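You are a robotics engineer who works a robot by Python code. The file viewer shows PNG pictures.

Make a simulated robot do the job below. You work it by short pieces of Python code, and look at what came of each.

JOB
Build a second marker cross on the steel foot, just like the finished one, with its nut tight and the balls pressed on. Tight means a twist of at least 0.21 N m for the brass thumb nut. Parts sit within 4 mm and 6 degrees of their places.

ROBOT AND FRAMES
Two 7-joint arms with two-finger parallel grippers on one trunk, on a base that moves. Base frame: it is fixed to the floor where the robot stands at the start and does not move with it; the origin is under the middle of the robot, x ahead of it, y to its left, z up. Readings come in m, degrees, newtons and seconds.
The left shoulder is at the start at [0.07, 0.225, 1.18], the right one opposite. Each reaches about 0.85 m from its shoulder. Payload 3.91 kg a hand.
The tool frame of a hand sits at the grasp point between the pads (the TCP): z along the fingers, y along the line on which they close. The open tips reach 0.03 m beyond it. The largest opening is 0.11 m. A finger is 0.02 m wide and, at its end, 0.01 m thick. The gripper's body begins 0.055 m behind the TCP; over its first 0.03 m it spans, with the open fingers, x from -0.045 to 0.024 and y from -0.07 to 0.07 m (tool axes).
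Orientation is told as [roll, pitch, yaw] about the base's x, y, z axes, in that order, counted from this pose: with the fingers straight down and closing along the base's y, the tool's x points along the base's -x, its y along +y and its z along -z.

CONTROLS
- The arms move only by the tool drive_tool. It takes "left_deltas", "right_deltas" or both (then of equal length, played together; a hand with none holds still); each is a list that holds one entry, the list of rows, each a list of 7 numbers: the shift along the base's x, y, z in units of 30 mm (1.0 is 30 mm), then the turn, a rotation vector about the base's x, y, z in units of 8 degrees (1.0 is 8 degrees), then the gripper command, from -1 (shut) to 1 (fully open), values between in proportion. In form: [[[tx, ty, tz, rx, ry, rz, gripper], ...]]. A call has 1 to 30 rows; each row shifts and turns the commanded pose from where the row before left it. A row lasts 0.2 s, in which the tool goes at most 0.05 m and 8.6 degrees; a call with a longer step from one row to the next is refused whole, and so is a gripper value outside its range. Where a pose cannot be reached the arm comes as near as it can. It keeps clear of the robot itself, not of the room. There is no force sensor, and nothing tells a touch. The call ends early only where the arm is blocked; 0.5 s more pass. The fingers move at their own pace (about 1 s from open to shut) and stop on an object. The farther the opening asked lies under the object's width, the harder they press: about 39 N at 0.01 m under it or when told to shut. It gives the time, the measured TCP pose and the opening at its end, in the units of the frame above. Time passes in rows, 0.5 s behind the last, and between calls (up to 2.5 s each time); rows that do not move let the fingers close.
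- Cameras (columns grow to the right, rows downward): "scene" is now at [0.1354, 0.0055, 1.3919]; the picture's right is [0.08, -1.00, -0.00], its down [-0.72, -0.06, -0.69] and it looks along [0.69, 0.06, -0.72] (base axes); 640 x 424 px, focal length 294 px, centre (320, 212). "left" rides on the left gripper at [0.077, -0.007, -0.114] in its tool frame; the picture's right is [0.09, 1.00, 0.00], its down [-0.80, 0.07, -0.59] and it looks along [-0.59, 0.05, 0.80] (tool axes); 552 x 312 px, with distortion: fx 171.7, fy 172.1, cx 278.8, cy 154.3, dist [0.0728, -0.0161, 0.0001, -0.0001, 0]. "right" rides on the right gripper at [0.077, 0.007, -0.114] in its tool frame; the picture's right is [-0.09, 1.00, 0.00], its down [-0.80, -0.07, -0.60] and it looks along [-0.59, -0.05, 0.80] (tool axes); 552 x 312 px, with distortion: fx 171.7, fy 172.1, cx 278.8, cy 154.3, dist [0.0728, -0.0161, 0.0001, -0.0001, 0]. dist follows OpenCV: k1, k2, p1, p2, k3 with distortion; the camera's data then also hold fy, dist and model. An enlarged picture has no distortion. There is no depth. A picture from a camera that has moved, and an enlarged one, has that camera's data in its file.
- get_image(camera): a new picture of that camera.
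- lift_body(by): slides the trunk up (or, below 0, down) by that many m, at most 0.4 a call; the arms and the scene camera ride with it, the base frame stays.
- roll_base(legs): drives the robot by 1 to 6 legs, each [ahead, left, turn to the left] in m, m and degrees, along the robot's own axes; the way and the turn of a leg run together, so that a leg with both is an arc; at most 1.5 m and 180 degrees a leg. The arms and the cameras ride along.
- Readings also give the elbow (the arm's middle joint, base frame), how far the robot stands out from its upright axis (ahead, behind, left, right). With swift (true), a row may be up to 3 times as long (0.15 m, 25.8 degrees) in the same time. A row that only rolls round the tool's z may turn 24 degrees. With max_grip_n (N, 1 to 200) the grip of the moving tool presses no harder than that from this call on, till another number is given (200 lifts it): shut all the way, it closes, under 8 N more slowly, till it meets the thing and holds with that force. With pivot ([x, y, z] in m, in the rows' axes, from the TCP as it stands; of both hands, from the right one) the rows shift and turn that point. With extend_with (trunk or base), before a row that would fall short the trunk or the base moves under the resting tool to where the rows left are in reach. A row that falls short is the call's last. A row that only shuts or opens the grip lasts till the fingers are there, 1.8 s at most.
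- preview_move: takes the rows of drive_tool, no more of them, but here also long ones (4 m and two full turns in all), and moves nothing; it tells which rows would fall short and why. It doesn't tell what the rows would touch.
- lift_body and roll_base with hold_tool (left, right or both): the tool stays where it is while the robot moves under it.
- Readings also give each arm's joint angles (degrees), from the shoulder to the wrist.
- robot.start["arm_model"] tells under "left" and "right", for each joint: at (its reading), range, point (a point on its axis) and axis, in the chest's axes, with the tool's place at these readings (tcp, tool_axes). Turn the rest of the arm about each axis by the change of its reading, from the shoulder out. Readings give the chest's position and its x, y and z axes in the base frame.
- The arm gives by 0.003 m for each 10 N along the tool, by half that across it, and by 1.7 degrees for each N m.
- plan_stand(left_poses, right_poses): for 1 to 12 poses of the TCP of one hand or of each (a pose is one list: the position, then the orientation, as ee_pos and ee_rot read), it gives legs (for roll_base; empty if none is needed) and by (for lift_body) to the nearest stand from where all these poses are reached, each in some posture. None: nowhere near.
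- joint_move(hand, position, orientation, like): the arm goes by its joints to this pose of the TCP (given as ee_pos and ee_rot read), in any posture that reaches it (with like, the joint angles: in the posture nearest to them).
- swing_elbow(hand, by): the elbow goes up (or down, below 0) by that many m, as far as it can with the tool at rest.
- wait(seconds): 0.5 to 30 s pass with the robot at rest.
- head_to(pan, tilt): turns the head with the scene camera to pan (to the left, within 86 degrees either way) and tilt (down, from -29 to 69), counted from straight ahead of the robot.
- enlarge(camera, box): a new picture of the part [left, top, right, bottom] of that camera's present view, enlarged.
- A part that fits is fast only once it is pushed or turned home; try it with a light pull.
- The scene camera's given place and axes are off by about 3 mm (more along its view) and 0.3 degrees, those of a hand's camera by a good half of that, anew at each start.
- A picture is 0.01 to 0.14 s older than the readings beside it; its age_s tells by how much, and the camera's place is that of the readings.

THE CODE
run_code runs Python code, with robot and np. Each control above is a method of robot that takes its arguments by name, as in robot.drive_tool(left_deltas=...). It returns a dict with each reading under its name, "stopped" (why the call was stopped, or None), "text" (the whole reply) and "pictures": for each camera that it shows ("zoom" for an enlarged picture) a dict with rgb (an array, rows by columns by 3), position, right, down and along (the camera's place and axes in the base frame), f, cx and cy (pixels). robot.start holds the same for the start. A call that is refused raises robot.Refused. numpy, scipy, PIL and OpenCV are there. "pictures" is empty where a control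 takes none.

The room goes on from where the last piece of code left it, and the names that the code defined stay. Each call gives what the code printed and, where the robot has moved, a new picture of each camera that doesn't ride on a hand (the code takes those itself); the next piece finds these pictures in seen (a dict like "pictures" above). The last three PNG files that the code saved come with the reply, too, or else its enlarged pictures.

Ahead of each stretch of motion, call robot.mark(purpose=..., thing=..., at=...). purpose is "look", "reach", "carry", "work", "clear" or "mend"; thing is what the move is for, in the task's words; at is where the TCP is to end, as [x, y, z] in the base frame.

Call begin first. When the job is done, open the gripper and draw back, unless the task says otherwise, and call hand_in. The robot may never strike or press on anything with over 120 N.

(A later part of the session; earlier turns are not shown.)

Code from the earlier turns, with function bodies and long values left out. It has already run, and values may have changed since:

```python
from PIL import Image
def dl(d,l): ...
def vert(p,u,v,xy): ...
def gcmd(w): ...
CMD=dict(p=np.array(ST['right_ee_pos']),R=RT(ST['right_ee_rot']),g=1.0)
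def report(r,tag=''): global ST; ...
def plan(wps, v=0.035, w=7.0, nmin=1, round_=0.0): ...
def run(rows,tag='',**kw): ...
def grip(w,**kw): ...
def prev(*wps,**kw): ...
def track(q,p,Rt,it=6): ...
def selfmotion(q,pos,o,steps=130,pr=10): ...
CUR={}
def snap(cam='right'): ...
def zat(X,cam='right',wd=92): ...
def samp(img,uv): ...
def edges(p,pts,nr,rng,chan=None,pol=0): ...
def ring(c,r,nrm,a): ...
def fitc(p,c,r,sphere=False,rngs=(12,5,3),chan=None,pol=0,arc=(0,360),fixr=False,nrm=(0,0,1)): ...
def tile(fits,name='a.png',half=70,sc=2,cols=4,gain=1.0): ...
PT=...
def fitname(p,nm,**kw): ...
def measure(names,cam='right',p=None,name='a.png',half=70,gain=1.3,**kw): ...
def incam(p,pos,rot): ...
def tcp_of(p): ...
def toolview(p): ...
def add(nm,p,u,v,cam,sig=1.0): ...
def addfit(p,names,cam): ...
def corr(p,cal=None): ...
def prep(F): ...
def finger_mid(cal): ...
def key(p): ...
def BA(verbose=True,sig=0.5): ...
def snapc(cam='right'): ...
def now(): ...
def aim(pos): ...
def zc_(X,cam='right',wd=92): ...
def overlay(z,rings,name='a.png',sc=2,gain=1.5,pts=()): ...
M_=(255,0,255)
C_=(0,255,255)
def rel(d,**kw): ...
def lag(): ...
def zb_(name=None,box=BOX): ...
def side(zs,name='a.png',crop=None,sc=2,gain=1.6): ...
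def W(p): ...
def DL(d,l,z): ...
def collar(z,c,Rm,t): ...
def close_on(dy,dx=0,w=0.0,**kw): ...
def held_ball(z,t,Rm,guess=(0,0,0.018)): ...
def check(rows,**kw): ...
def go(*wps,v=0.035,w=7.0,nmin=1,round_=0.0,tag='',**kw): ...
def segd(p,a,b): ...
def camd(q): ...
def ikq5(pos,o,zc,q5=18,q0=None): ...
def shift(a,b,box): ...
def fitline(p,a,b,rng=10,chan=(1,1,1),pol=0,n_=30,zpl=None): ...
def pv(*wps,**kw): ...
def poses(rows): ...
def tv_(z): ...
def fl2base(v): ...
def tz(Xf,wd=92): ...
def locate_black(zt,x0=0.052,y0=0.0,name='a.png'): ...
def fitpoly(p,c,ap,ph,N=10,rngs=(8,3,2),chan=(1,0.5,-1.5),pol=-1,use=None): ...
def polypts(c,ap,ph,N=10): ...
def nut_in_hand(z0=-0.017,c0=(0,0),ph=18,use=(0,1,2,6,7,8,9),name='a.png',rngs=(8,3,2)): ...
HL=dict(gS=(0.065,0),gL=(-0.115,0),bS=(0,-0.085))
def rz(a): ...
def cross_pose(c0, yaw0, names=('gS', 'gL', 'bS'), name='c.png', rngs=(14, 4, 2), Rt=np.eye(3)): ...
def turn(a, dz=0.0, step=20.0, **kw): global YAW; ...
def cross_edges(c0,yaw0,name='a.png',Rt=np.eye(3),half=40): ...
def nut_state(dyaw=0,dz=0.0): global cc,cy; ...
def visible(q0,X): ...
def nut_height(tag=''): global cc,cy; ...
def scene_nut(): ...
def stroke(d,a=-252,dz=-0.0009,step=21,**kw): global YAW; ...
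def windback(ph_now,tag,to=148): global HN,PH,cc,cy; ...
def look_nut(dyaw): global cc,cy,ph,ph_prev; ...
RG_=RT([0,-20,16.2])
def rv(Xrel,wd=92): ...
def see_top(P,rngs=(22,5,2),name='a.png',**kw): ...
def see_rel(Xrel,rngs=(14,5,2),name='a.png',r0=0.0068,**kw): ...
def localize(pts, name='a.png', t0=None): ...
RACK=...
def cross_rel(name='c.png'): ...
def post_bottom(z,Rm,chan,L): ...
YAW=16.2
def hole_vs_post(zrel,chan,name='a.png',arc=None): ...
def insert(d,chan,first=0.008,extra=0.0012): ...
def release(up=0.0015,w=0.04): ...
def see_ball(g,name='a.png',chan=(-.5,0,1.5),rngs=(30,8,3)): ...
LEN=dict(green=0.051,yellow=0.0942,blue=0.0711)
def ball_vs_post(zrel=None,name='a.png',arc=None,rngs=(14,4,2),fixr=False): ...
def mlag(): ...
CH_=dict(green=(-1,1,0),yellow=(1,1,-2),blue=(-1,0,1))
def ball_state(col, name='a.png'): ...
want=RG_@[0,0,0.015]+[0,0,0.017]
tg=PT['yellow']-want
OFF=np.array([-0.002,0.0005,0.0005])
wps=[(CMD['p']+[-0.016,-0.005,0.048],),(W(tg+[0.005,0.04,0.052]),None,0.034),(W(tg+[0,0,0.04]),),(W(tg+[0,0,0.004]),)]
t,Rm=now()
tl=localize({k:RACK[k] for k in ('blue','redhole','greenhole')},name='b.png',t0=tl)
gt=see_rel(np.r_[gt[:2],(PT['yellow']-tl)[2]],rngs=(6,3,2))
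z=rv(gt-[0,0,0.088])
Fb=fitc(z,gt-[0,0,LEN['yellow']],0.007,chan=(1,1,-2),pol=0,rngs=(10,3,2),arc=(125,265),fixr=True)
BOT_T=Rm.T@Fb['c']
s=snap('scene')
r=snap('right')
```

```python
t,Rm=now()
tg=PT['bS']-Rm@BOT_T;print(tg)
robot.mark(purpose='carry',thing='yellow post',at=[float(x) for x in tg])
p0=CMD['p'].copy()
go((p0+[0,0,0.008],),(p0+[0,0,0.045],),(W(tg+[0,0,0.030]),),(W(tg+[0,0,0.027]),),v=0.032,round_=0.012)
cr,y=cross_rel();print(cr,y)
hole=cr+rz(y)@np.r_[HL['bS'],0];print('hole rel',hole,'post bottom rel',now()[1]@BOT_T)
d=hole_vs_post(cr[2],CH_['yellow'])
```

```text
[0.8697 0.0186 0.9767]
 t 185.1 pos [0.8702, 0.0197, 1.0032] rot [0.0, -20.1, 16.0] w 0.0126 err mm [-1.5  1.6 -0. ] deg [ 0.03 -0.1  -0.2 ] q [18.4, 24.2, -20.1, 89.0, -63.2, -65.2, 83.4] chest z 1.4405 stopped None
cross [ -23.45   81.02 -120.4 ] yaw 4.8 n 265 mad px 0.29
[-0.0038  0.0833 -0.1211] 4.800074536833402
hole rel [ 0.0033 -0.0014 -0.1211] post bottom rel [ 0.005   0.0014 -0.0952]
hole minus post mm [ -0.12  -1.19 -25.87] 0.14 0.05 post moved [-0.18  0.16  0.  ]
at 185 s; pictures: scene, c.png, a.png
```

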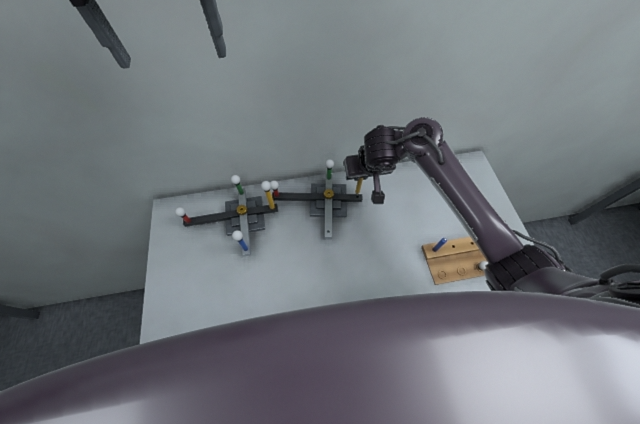

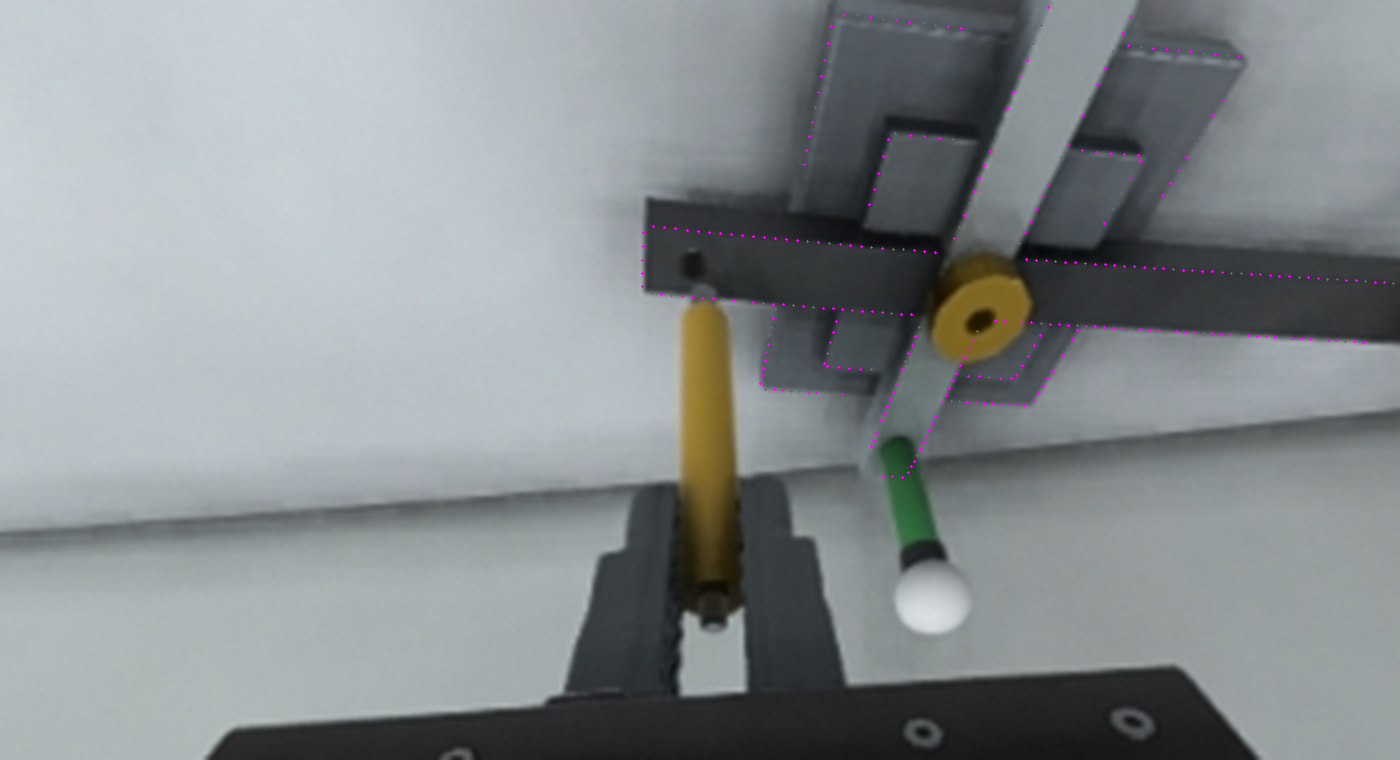

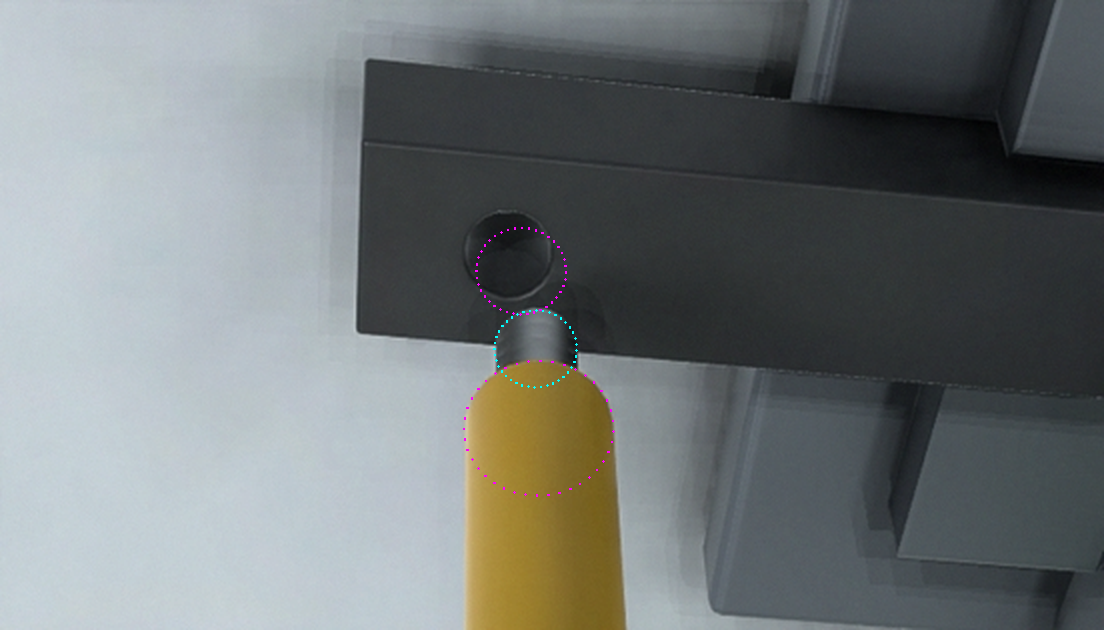

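```python
def hole_vs_post2(h0,chan,name='a.png',arc=None):
    t,Rm=now();g=Rm@BOT_T;z=rv(np.r_[g[:2],h0[2]+0.008])
    Fh=fitc(z,h0,0.0045,chan=(1,1,1),pol=1,rngs=(6,3,2),arc=arc or (YAW+70,YAW+290),fixr=True)
    Fb=post_bottom(z,Rm,chan,0)
    overlay(z,[(Fh['c'],Fh['r'],M_),(Fb['c'],0.007,M_),(Fb['c']-[0,0,0.014],0.004,C_)],gain=2.2,name=name)
    d=Fh['c']-Fb['c'];print('hole minus post mm',(d*1000).round(2),round(Fh['mad'],2),round(Fb['mad'],2),'post moved',((Fb['c']-g)*1000).round(2));return d
d=hole_vs_post2(hole,CH_['yellow'],arc=(0,360))
```

```text
hole minus post mm [ -1.59  -2.87 -25.87] 0.13 0.05 post moved [-0.18  0.16  0.  ]
at 185 s; pictures: a.png
```

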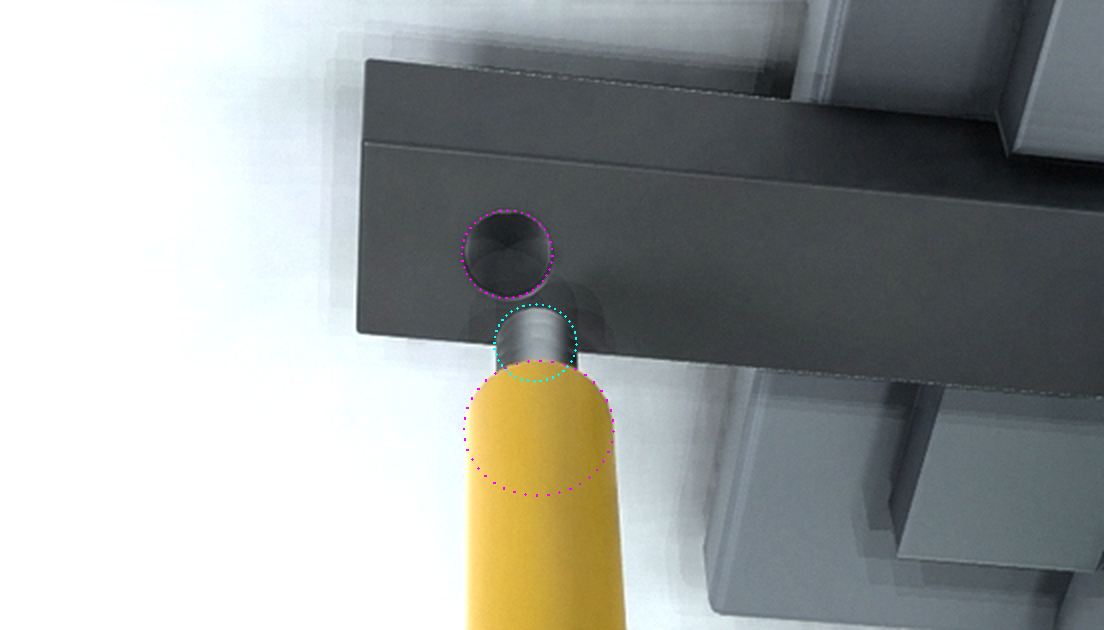

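```python
rel([d[0],d[1],-0.009],v=0.008)
cr,y=cross_rel();hole=cr+rz(y)@np.r_[HL['bS'],0];print('hole rel',hole,'post bottom rel',now()[1]@BOT_T)
d=hole_vs_post2(hole,CH_['yellow'],arc=(YAW+85,YAW+275))
```

```text
t 186.1 pos [0.8684, 0.0162, 0.9943] rot [0.0, -20.1, 15.9] w 0.0126 err mm [-1.7  1.   0.1] deg [ 0.03 -0.1  -0.3 ] q [17.6, 25.5, -21.4, 88.8, -60.2, -63.7, 81.9] chest z 1.4405 stopped None
cross [ -17.66   83.79 -112.43] yaw 4.78 n 272 mad px 0.25
hole rel [ 0.005   0.0019 -0.1117] post bottom rel [ 0.0049  0.0013 -0.0952]
hole minus post mm [  0.6    0.26 -16.46] 0.08 0.0 post moved [-0.24  0.16  0.  ]
at 186 s; pictures: scene, c.png, a.png
```

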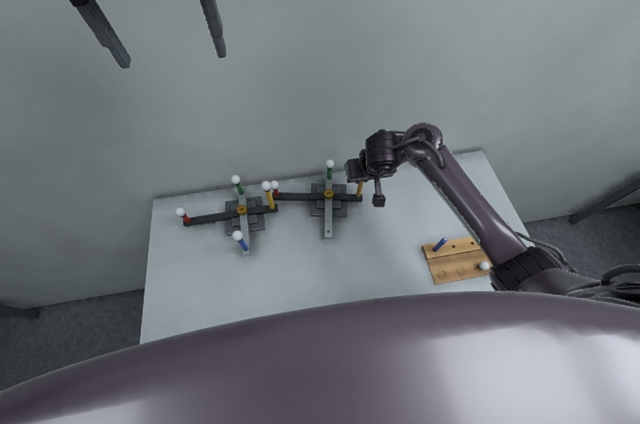

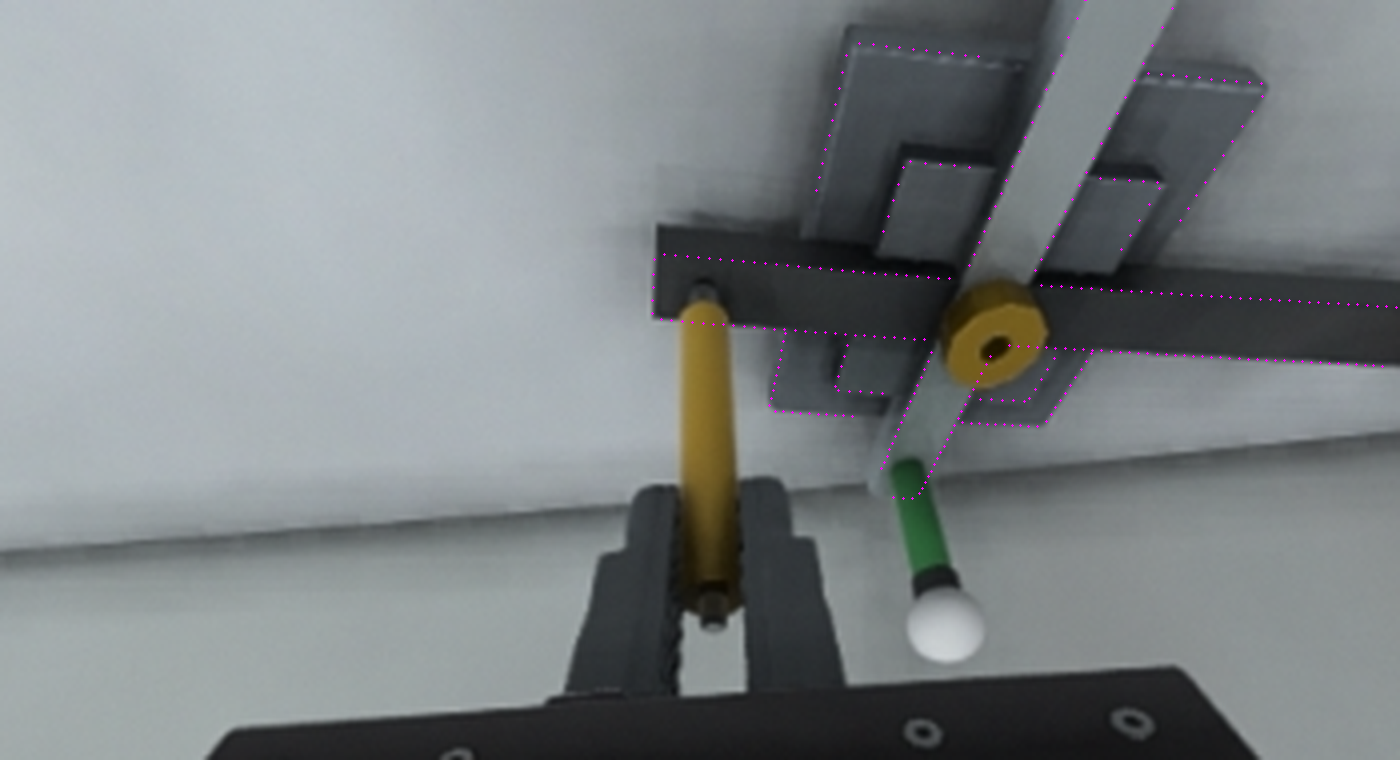

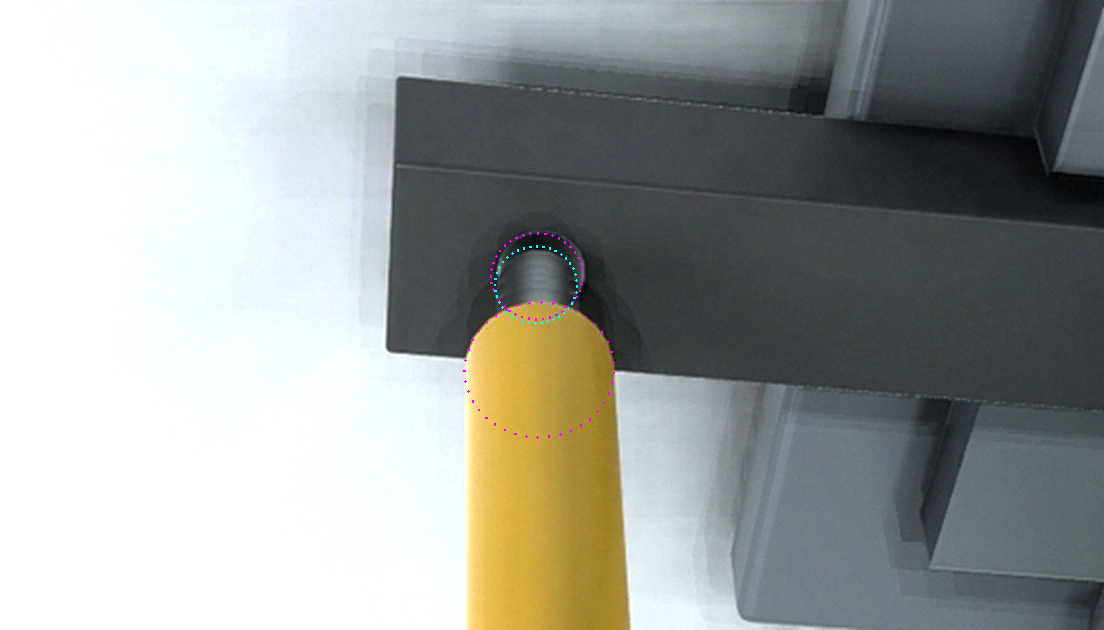

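```python
ok=insert(d*np.array([0.7,1,1]),CH_['yellow']);print(ok)
cr,y=cross_rel();print(cr,y, 'shoulder gap mm',((now()[1]@BOT_T)[2]-cr[2])*1000)
```

```text
t 187.9 pos [0.8687, 0.0158, 0.9845] rot [0.4, -20.3, 15.9] w 0.0126 err mm [-1.9  0.3 -1.7] deg [ 0.44 -0.18 -0.16] q [17.2, 26.4, -22.7, 88.4, -57.5, -62.3, 80.6] chest z 1.4424 stopped None
lag 0.3184625772680305 -1.1752349680124174
post moved [-0.28  0.18  0.  ]
 t 189.0 pos [0.8699, 0.0172, 0.9761] rot [0.5, -20.2, 15.9] w 0.0126 err mm [-0.7  1.7 -0.5] deg [ 0.51 -0.06 -0.13] q [17.4, 26.8, -24.1, 87.1, -54.9, -61.0, 79.1] chest z 1.4434 stopped None
lag at seat -0.1968287837088023
post moved [-0.21  0.18  0.  ]
True
cross [-12.66  83.73 -97.25] yaw 4.34 n 237 mad px 0.42
[-0.0026  0.087  -0.0951] 4.3379405564371245 shoulder gap mm -0.05214316661697471
at 189 s; pictures: scene, b.png, a.png, c.png
```

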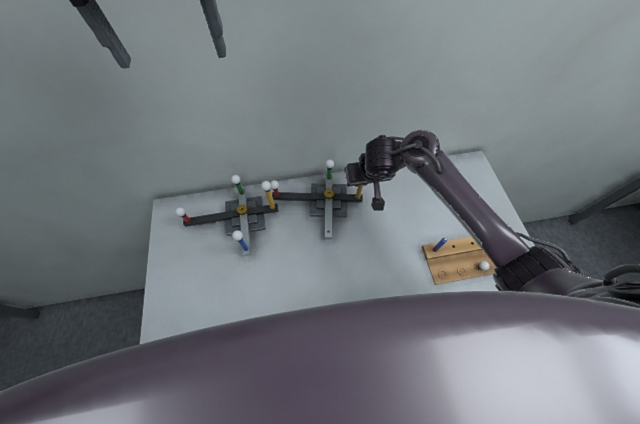

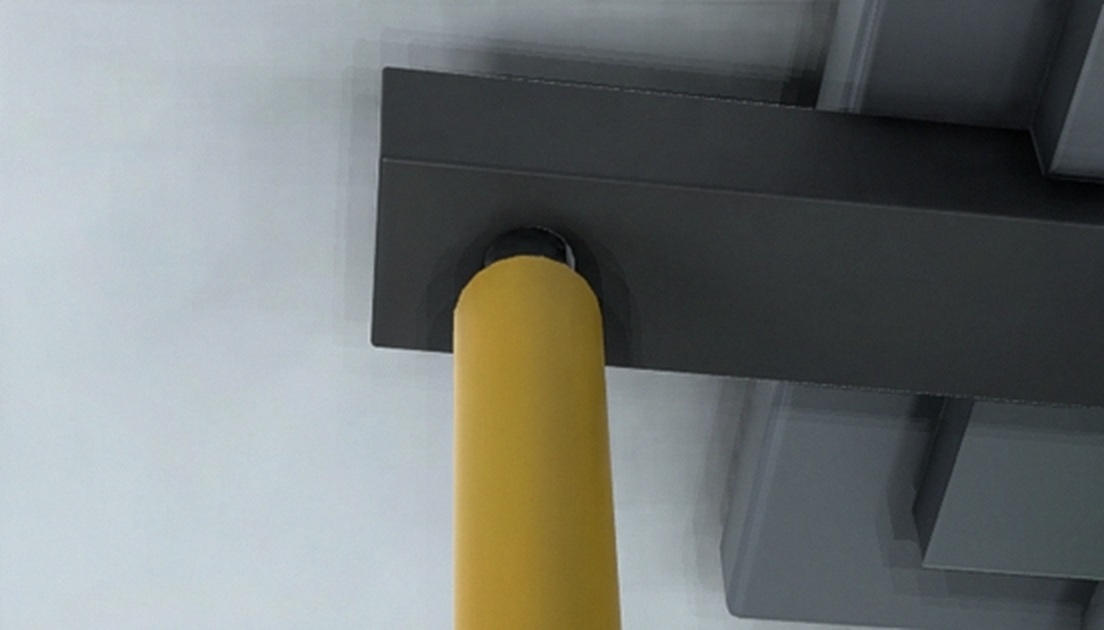

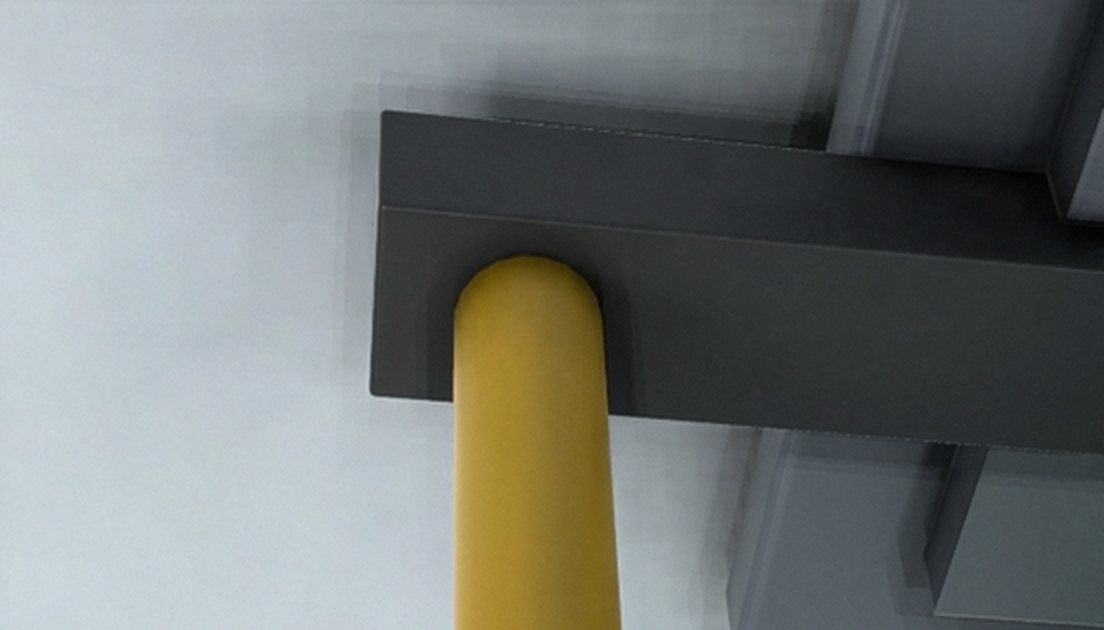

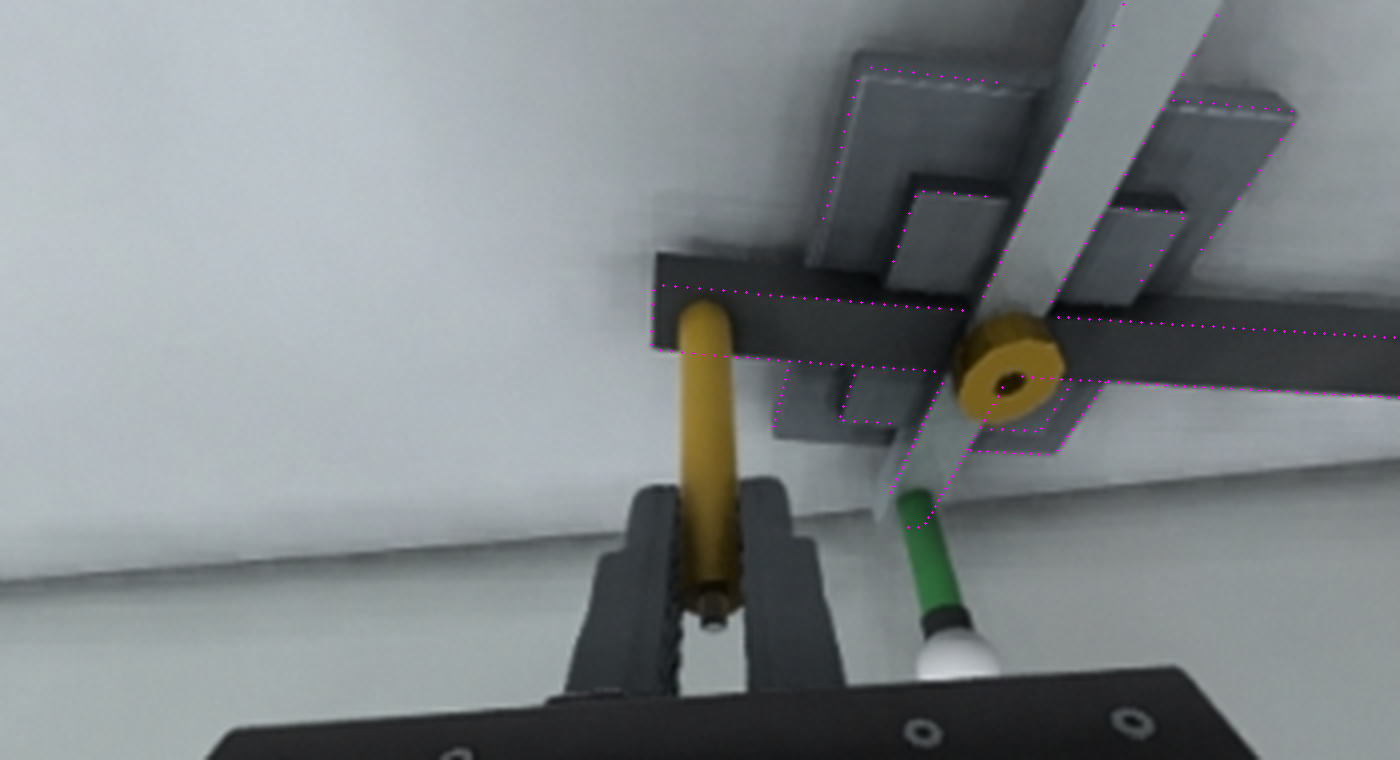

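```python
p0=CMD['p'].copy()
robot.mark(purpose='clear',thing='yellow post',at=[float(x) for x in p0+[-0.025,-0.007,0.036]])
release(up=0.0005,w=0.04)
tg=PT['ball2']-RG_@np.array([0,0,0.018]);print(tg)
robot.mark(purpose='reach',thing='ball for the yellow post',at=[float(x) for x in tg])
go((p0+[-0.028,-0.008,0.034],),(np.array([0.712,-0.285,0.998]),),(W(tg+[0,0,0.045]),),(W(tg+[0,0,0.02]),),v=0.033,round_=0.015)
go((W(tg),),v=0.008)
cb=see_ball(now()[1]@np.array([0,0,0.018]))
r=CUR['right'];Image.fromarray(r['rgb']).resize((1104,624),Image.LANCZOS).save('b.png')
```

```text
release t 189.9 pos [0.8675, 0.015, 0.9768] rot [-0.2, -19.9, 16.0] w 0.0395 err mm [-3.1 -0.5 -0.3] deg [-0.21  0.04 -0.27] q [17.4, 26.7, -24.3, 87.2, -55.0, -61.7, 79.2] chest z 1.4423 stopped None
[ 0.6951 -0.3276  0.8904]
 t 193.5 pos [0.6935, -0.3279, 0.9089] rot [0.1, -20.0, 16.1] w 0.0395 err mm [-3.6  0.2 -1. ] deg [ 0.09  0.03 -0.07] q [-47.0, 40.4, 24.0, 97.7, -41.2, -23.1, 47.8] chest z 1.4419 stopped None
 t 194.6 pos [0.6952, -0.328, 0.8881] rot [0.0, -20.0, 15.9] w 0.0395 err mm [-1.9  0.1 -1.8] deg [ 0.   0.  -0.3] q [-44.2, 40.0, 20.7, 93.8, -38.7, -22.4, 45.3] chest z 1.4419 stopped None
ball rel [ 0.0068  0.0013 -0.016 ] r 12.55 mad 0.03 scaled [ 0.0063  0.0012 -0.0156] in tool [-0.0007 -0.0006  0.0168]
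at 195 s; pictures: scene, a.png, b.png
```

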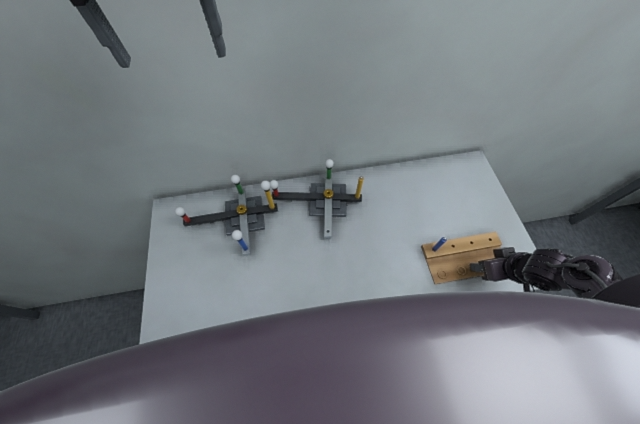

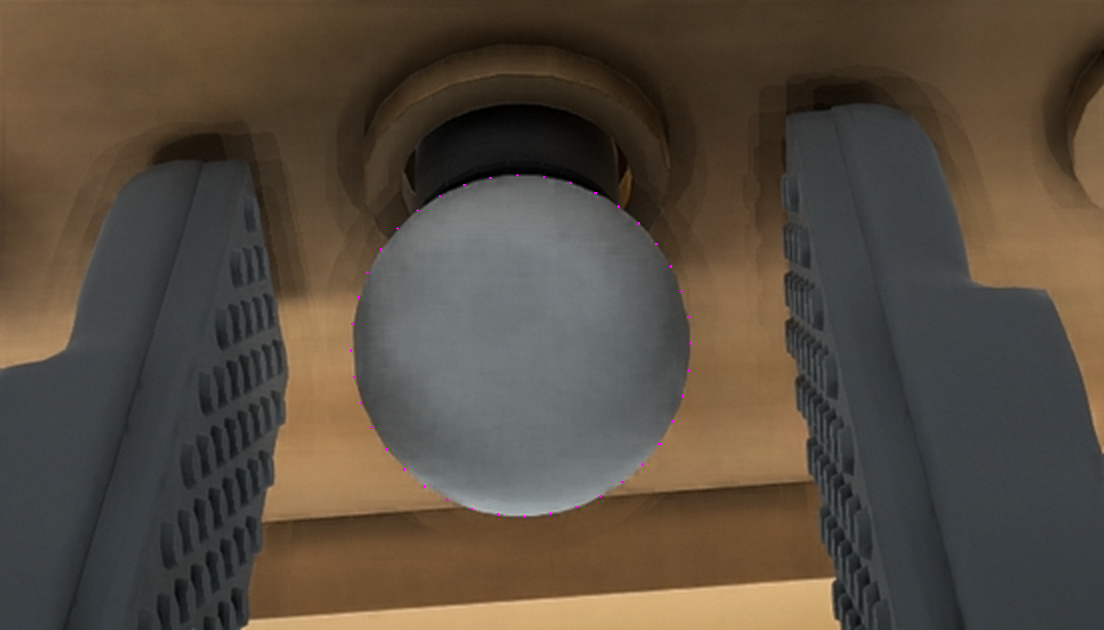

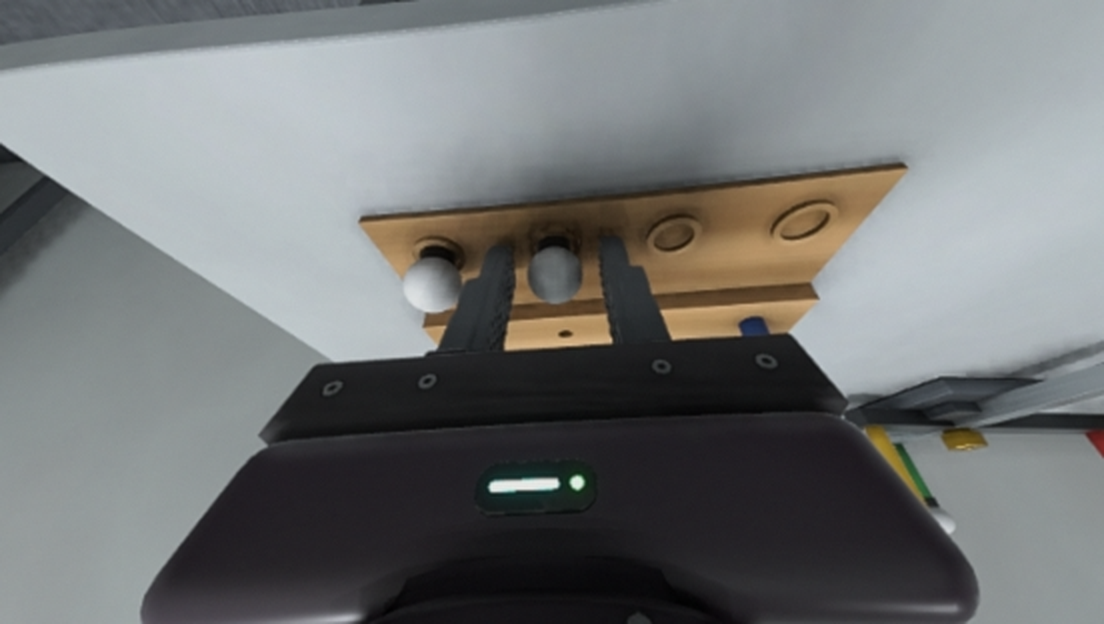

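```python
t,Rm=now();sh=cb-Rm@np.array([0,-0.0002,0.0185]);print(sh)
run([[*(sh/0.03),0,0,0,CMD['g']],[0,0,0,0,0,0,-1]],'close')
t,Rm=now();g=Rm@np.array([0,-0.0002,0.018]);z=rv(g);o=np.array(z['position'])
F=fitc(z,g,0.0125,sphere=True,chan=(1,1,1),rngs=(10,4,2));c2=o+(F['c']-o)*0.0125/F['r']
print(F['c'],F['r'],F['mad'],'in tool',Rm.T@F['c'],Rm.T@c2)
overlay(z,[(F['c'],F['r'],M_,o-F['c'])],gain=1.4)
```

```text
[ 0.0002 -0.0004  0.0018]
close t 195.7 pos [0.6958, -0.3283, 0.8909] rot [0.0, -19.9, 16.0] w 0.023 err mm [-1.5  0.2 -0.8] deg [-0.03  0.1  -0.2 ] q [-44.4, 40.1, 21.1, 94.2, -39.1, -22.5, 45.6] chest z 1.4419 stopped None
[ 0.0055  0.0014 -0.0175] 0.012433929793760307 0.04049318832401738 in tool [ 0.0007 -0.0001  0.0184] [ 0.0003 -0.0001  0.0191]
at 196 s; pictures: scene, a.png
```

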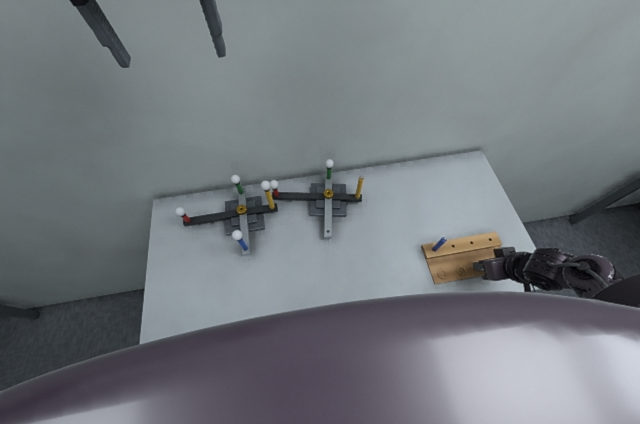

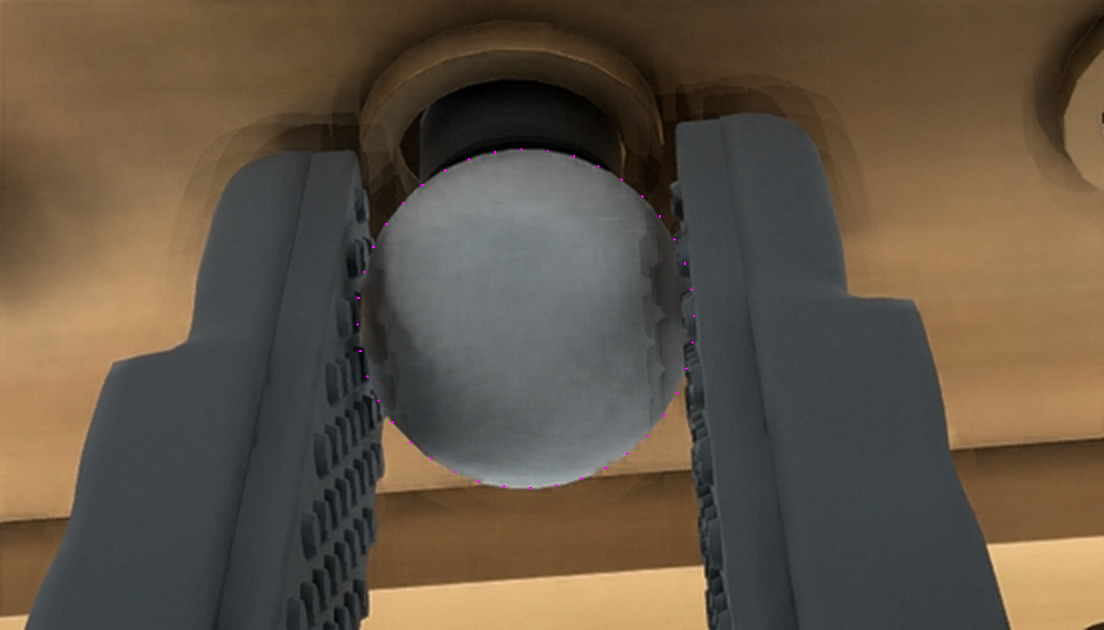

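```python
BALL_T=np.array([0.0004,-0.0001,0.0189])
t,Rm=now();p0=CMD['p'].copy()
tg=PT['bS']+[0,0,LEN['yellow']+0.020]-Rm@BALL_T;print(tg)
robot.mark(purpose='carry',thing='ball for the yellow post',at=[float(x) for x in tg])
go((p0+[0,0,0.008],),(p0+[0,0,0.04],),(np.array([0.715,-0.295,1.0]),),(W(tg+[-0.002,-0.008,0.026]),),(W(tg+[0,-0.0015,0.022]),),v=0.033,round_=0.012)
cr,y=cross_rel();hole=cr+rz(y)@np.r_[HL['bS'],0];print('hole rel',hole,'ball rel',now()[1]@BALL_T)
d=ball_vs_post(cr[2]+LEN['yellow'])
```

```text
[0.8682 0.0183 1.0136]
 t 199.4 pos [0.8687, 0.0179, 1.036] rot [0.0, -19.9, 16.0] w 0.023 err mm [-1.5  1.6  0.9] deg [-0.03  0.1  -0.2 ] q [24.2, 27.3, -23.1, 91.2, -78.0, -62.7, 100.1] chest z 1.4436 stopped None
cross [ -32.12   83.39 -152.09] yaw 4.47 n 274 mad px 0.34
hole rel [ 0.0043  0.0007 -0.1543] ball rel [ 0.0058  0.0015 -0.0179]
ball moved [ 0.19 -0.11  0.19] collar [  0.25   0.1  -19.  ] 0.04 post top minus ball [ -1.32  -0.91 -42.19] r 6.82 0.05
at 199 s; pictures: scene, c.png, a.png
```

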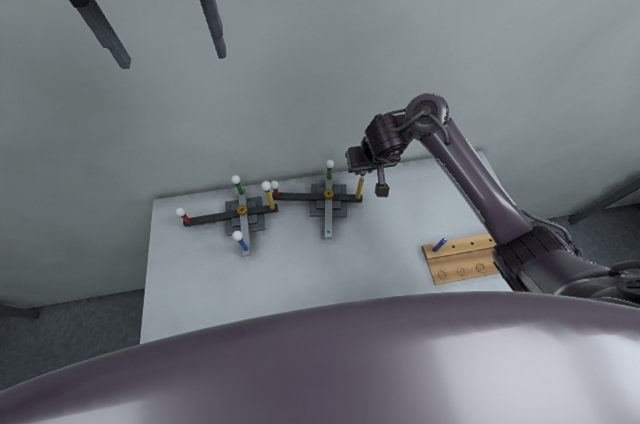

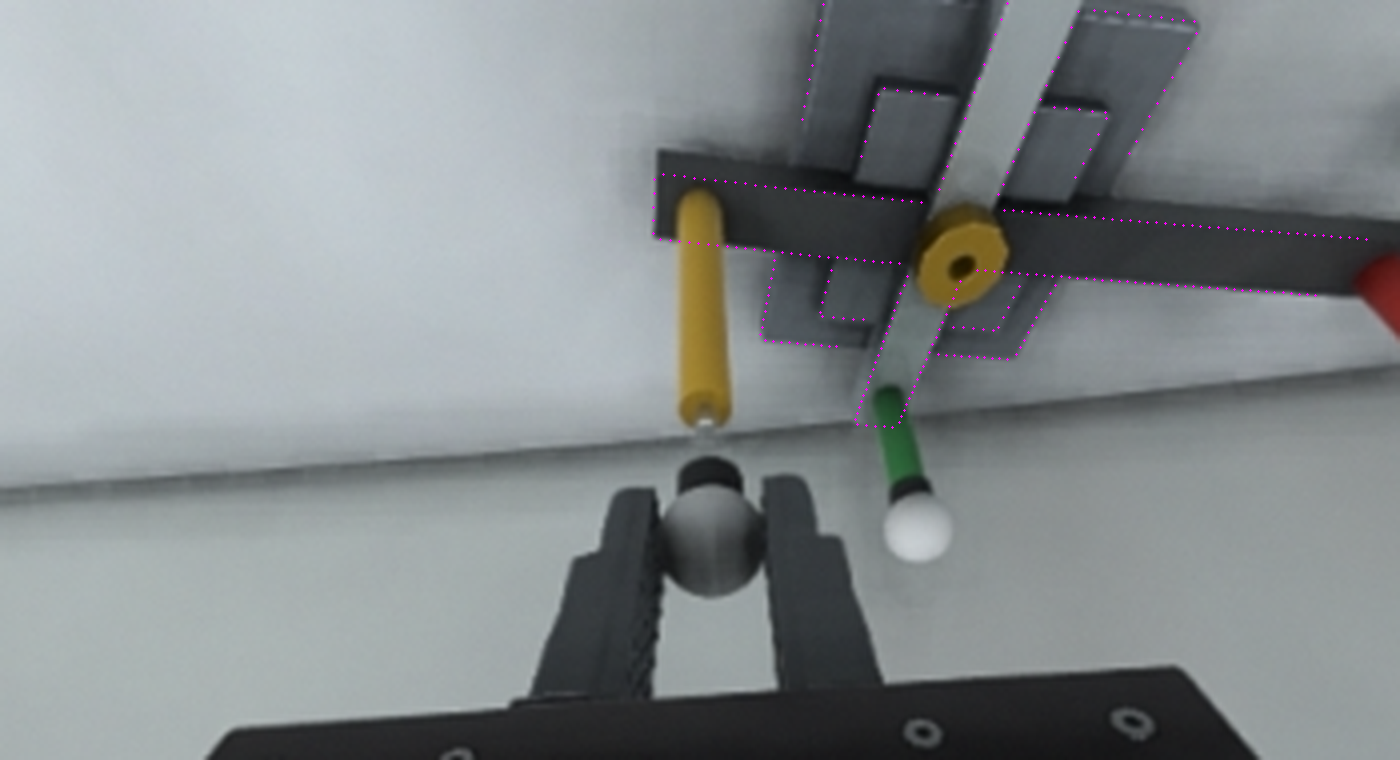

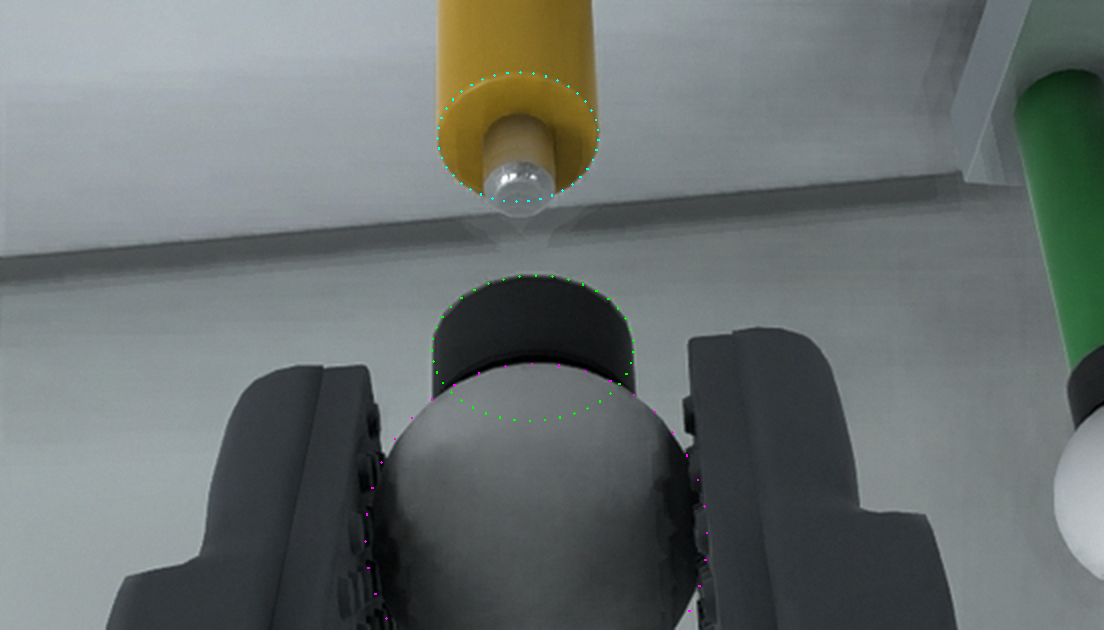

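```python
rel([d[0]-0.0002,d[1]-0.0001,-0.011],v=0.008)
cr,y=cross_rel();hole=cr+rz(y)@np.r_[HL['bS'],0];print('hole rel',hole,'ball rel',now()[1]@BALL_T)
d=ball_vs_post(cr[2]+LEN['yellow'],arc=(YAW+75,YAW+285),fixr=True,rngs=(8,3,2))
```

```text
t 200.3 pos [0.8662, 0.0157, 1.0238] rot [0.0, -19.9, 16.0] w 0.023 err mm [-2.5  0.4 -0.3] deg [-0.03  0.1  -0.2 ] q [22.9, 28.3, -24.5, 91.0, -73.0, -61.9, 96.9] chest z 1.4435 stopped None
cross [ -25.11   83.88 -140.9 ] yaw 4.52 n 277 mad px 0.48
hole rel [ 0.007   0.0024 -0.1412] ball rel [ 0.0059  0.0015 -0.0179]
ball moved [ 0.01 -0.09 -0.01] collar [  0.48  -0.33 -19.  ] 0.06 post top minus ball [  1.17   0.51 -29.06] r 6.9 0.1
at 200 s; pictures: scene, c.png, a.png
```

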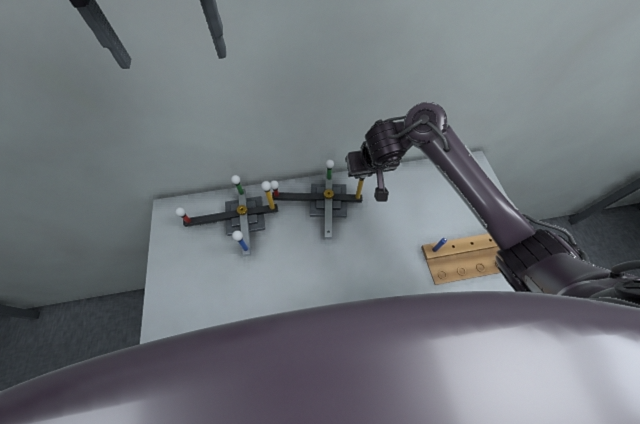

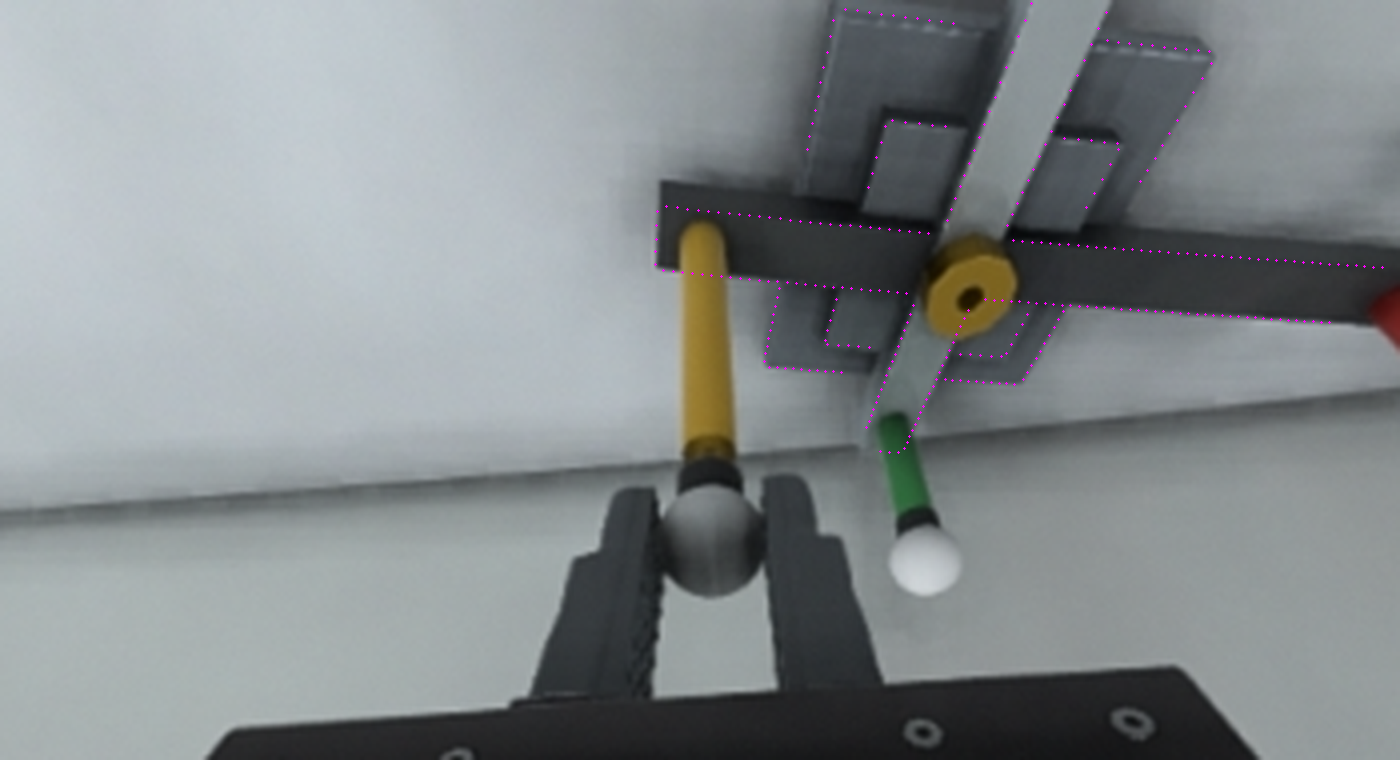

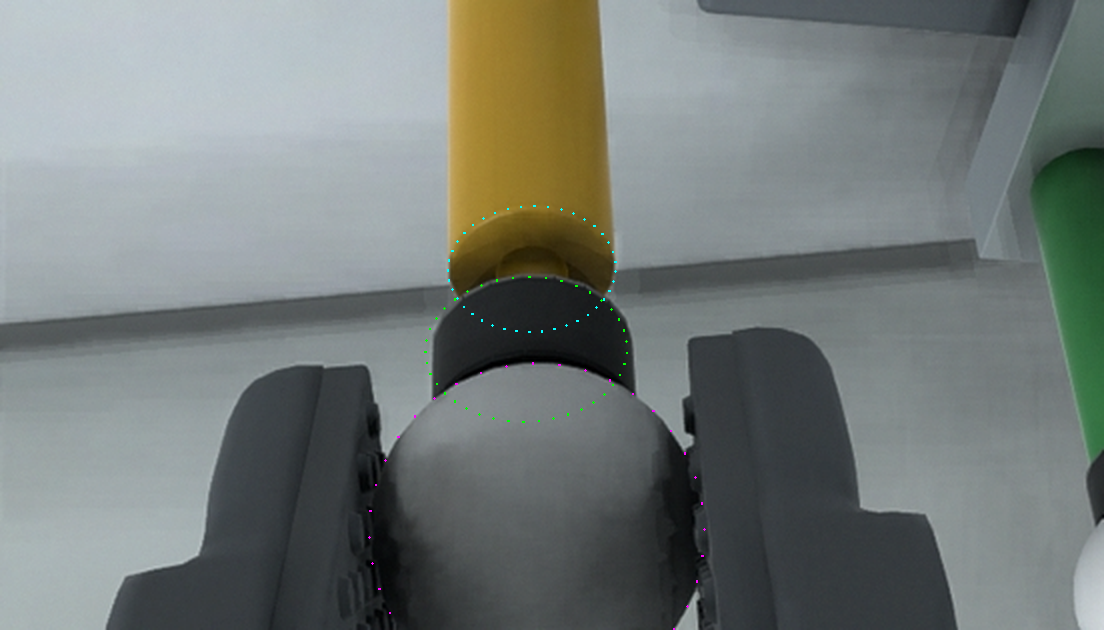

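```python
print('lag0',mlag())
dd=np.array([0.0008,0.0004,0]);p0=CMD['p'].copy()
go((p0+dd+[0,0,-0.001],),(p0+dd+[0,0,-0.009],),v=0.004)
zs=ball_state('yellow');side(zs,crop=(150,0,400,312))
```

```text
lag0 -0.38
 t 201.5 pos [0.868, 0.0162, 1.0149] rot [0.0, -19.9, 16.0] w 0.023 err mm [-1.5  0.5 -0.2] deg [-0.03  0.1  -0.2 ] q [22.6, 28.8, -25.7, 90.0, -69.4, -61.1, 94.4] chest z 1.4435 stopped None
lag -0.46 ball moved [ 0.03 -0.09  0.01] collar [-0.61  1.23] post foot [  -0.63    0.25 -113.7 ] length if upright 114.72
at 202 s; pictures: scene, a.png
```

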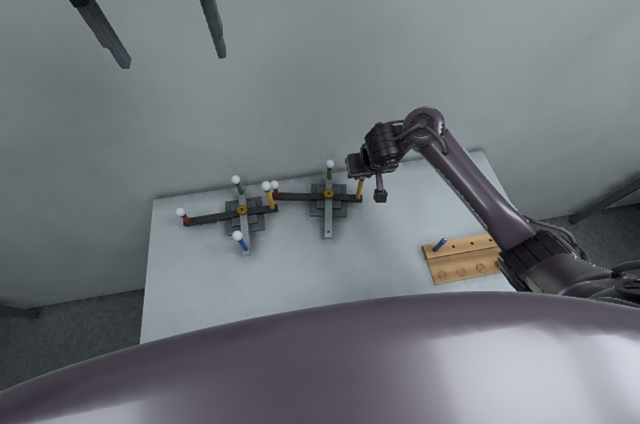

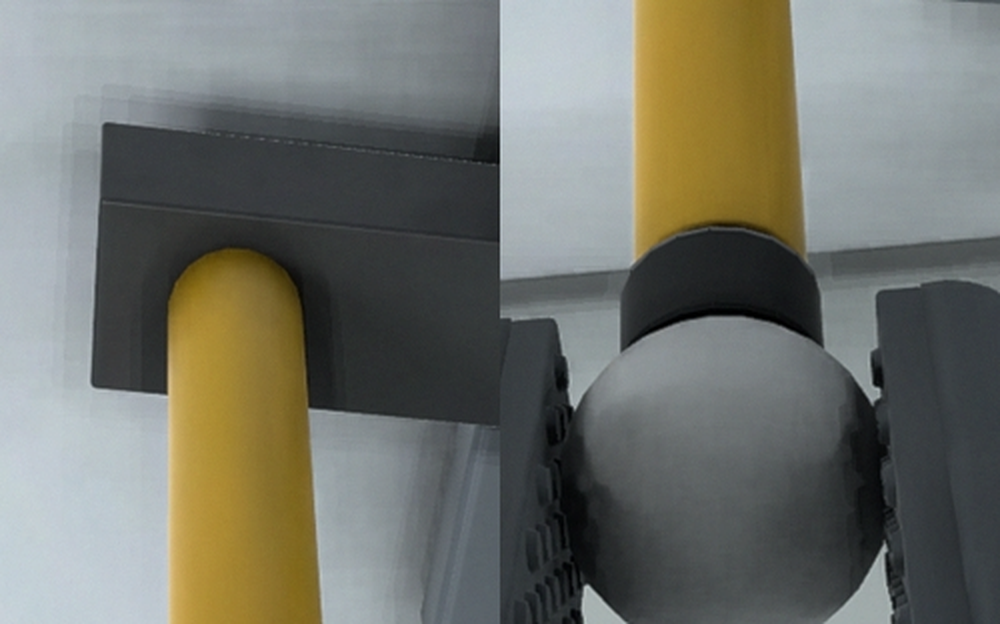

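```python
robot.mark(purpose='work',thing='ball on the yellow post',at=[float(x) for x in CMD['p']+OFF+[0,0,-0.002]])
rel([0,0,-0.0052],v=0.002)
zs1=ball_state('yellow');side(zs1,name='b.png',crop=(150,0,400,312))
rel([0,0,0.0078],v=0.003)
zs2=ball_state('yellow');side(zs2,name='a.png',crop=(150,0,400,312))
```

```text
t 202.5 pos [0.869, 0.0169, 1.0121] rot [0.0, -20.0, 16.0] w 0.023 err mm [-0.5  1.2  2.2] deg [ 0.   0.  -0.2] q [22.5, 29.0, -26.1, 89.8, -68.4, -60.8, 93.6] chest z 1.4436 stopped None
lag 2.8 ball moved [ 0.02 -0.09  0.  ] collar [0.4  0.06] post foot [   0.01    0.5  -113.7 ] length if upright 113.5
 t 203.6 pos [0.8668, 0.0165, 1.0177] rot [0.0, -20.0, 16.0] w 0.023 err mm [-2.7  0.8 -0. ] deg [ 0.   0.  -0.2] q [22.4, 28.8, -25.3, 90.6, -70.3, -61.4, 95.0] chest z 1.4436 stopped None
lag -0.11 ball moved [ 0.02 -0.09 -0.  ] collar [0.4  0.06] post foot [   0.21    0.61 -113.7 ] length if upright 113.1
at 204 s; pictures: scene, b.png, a.png
```

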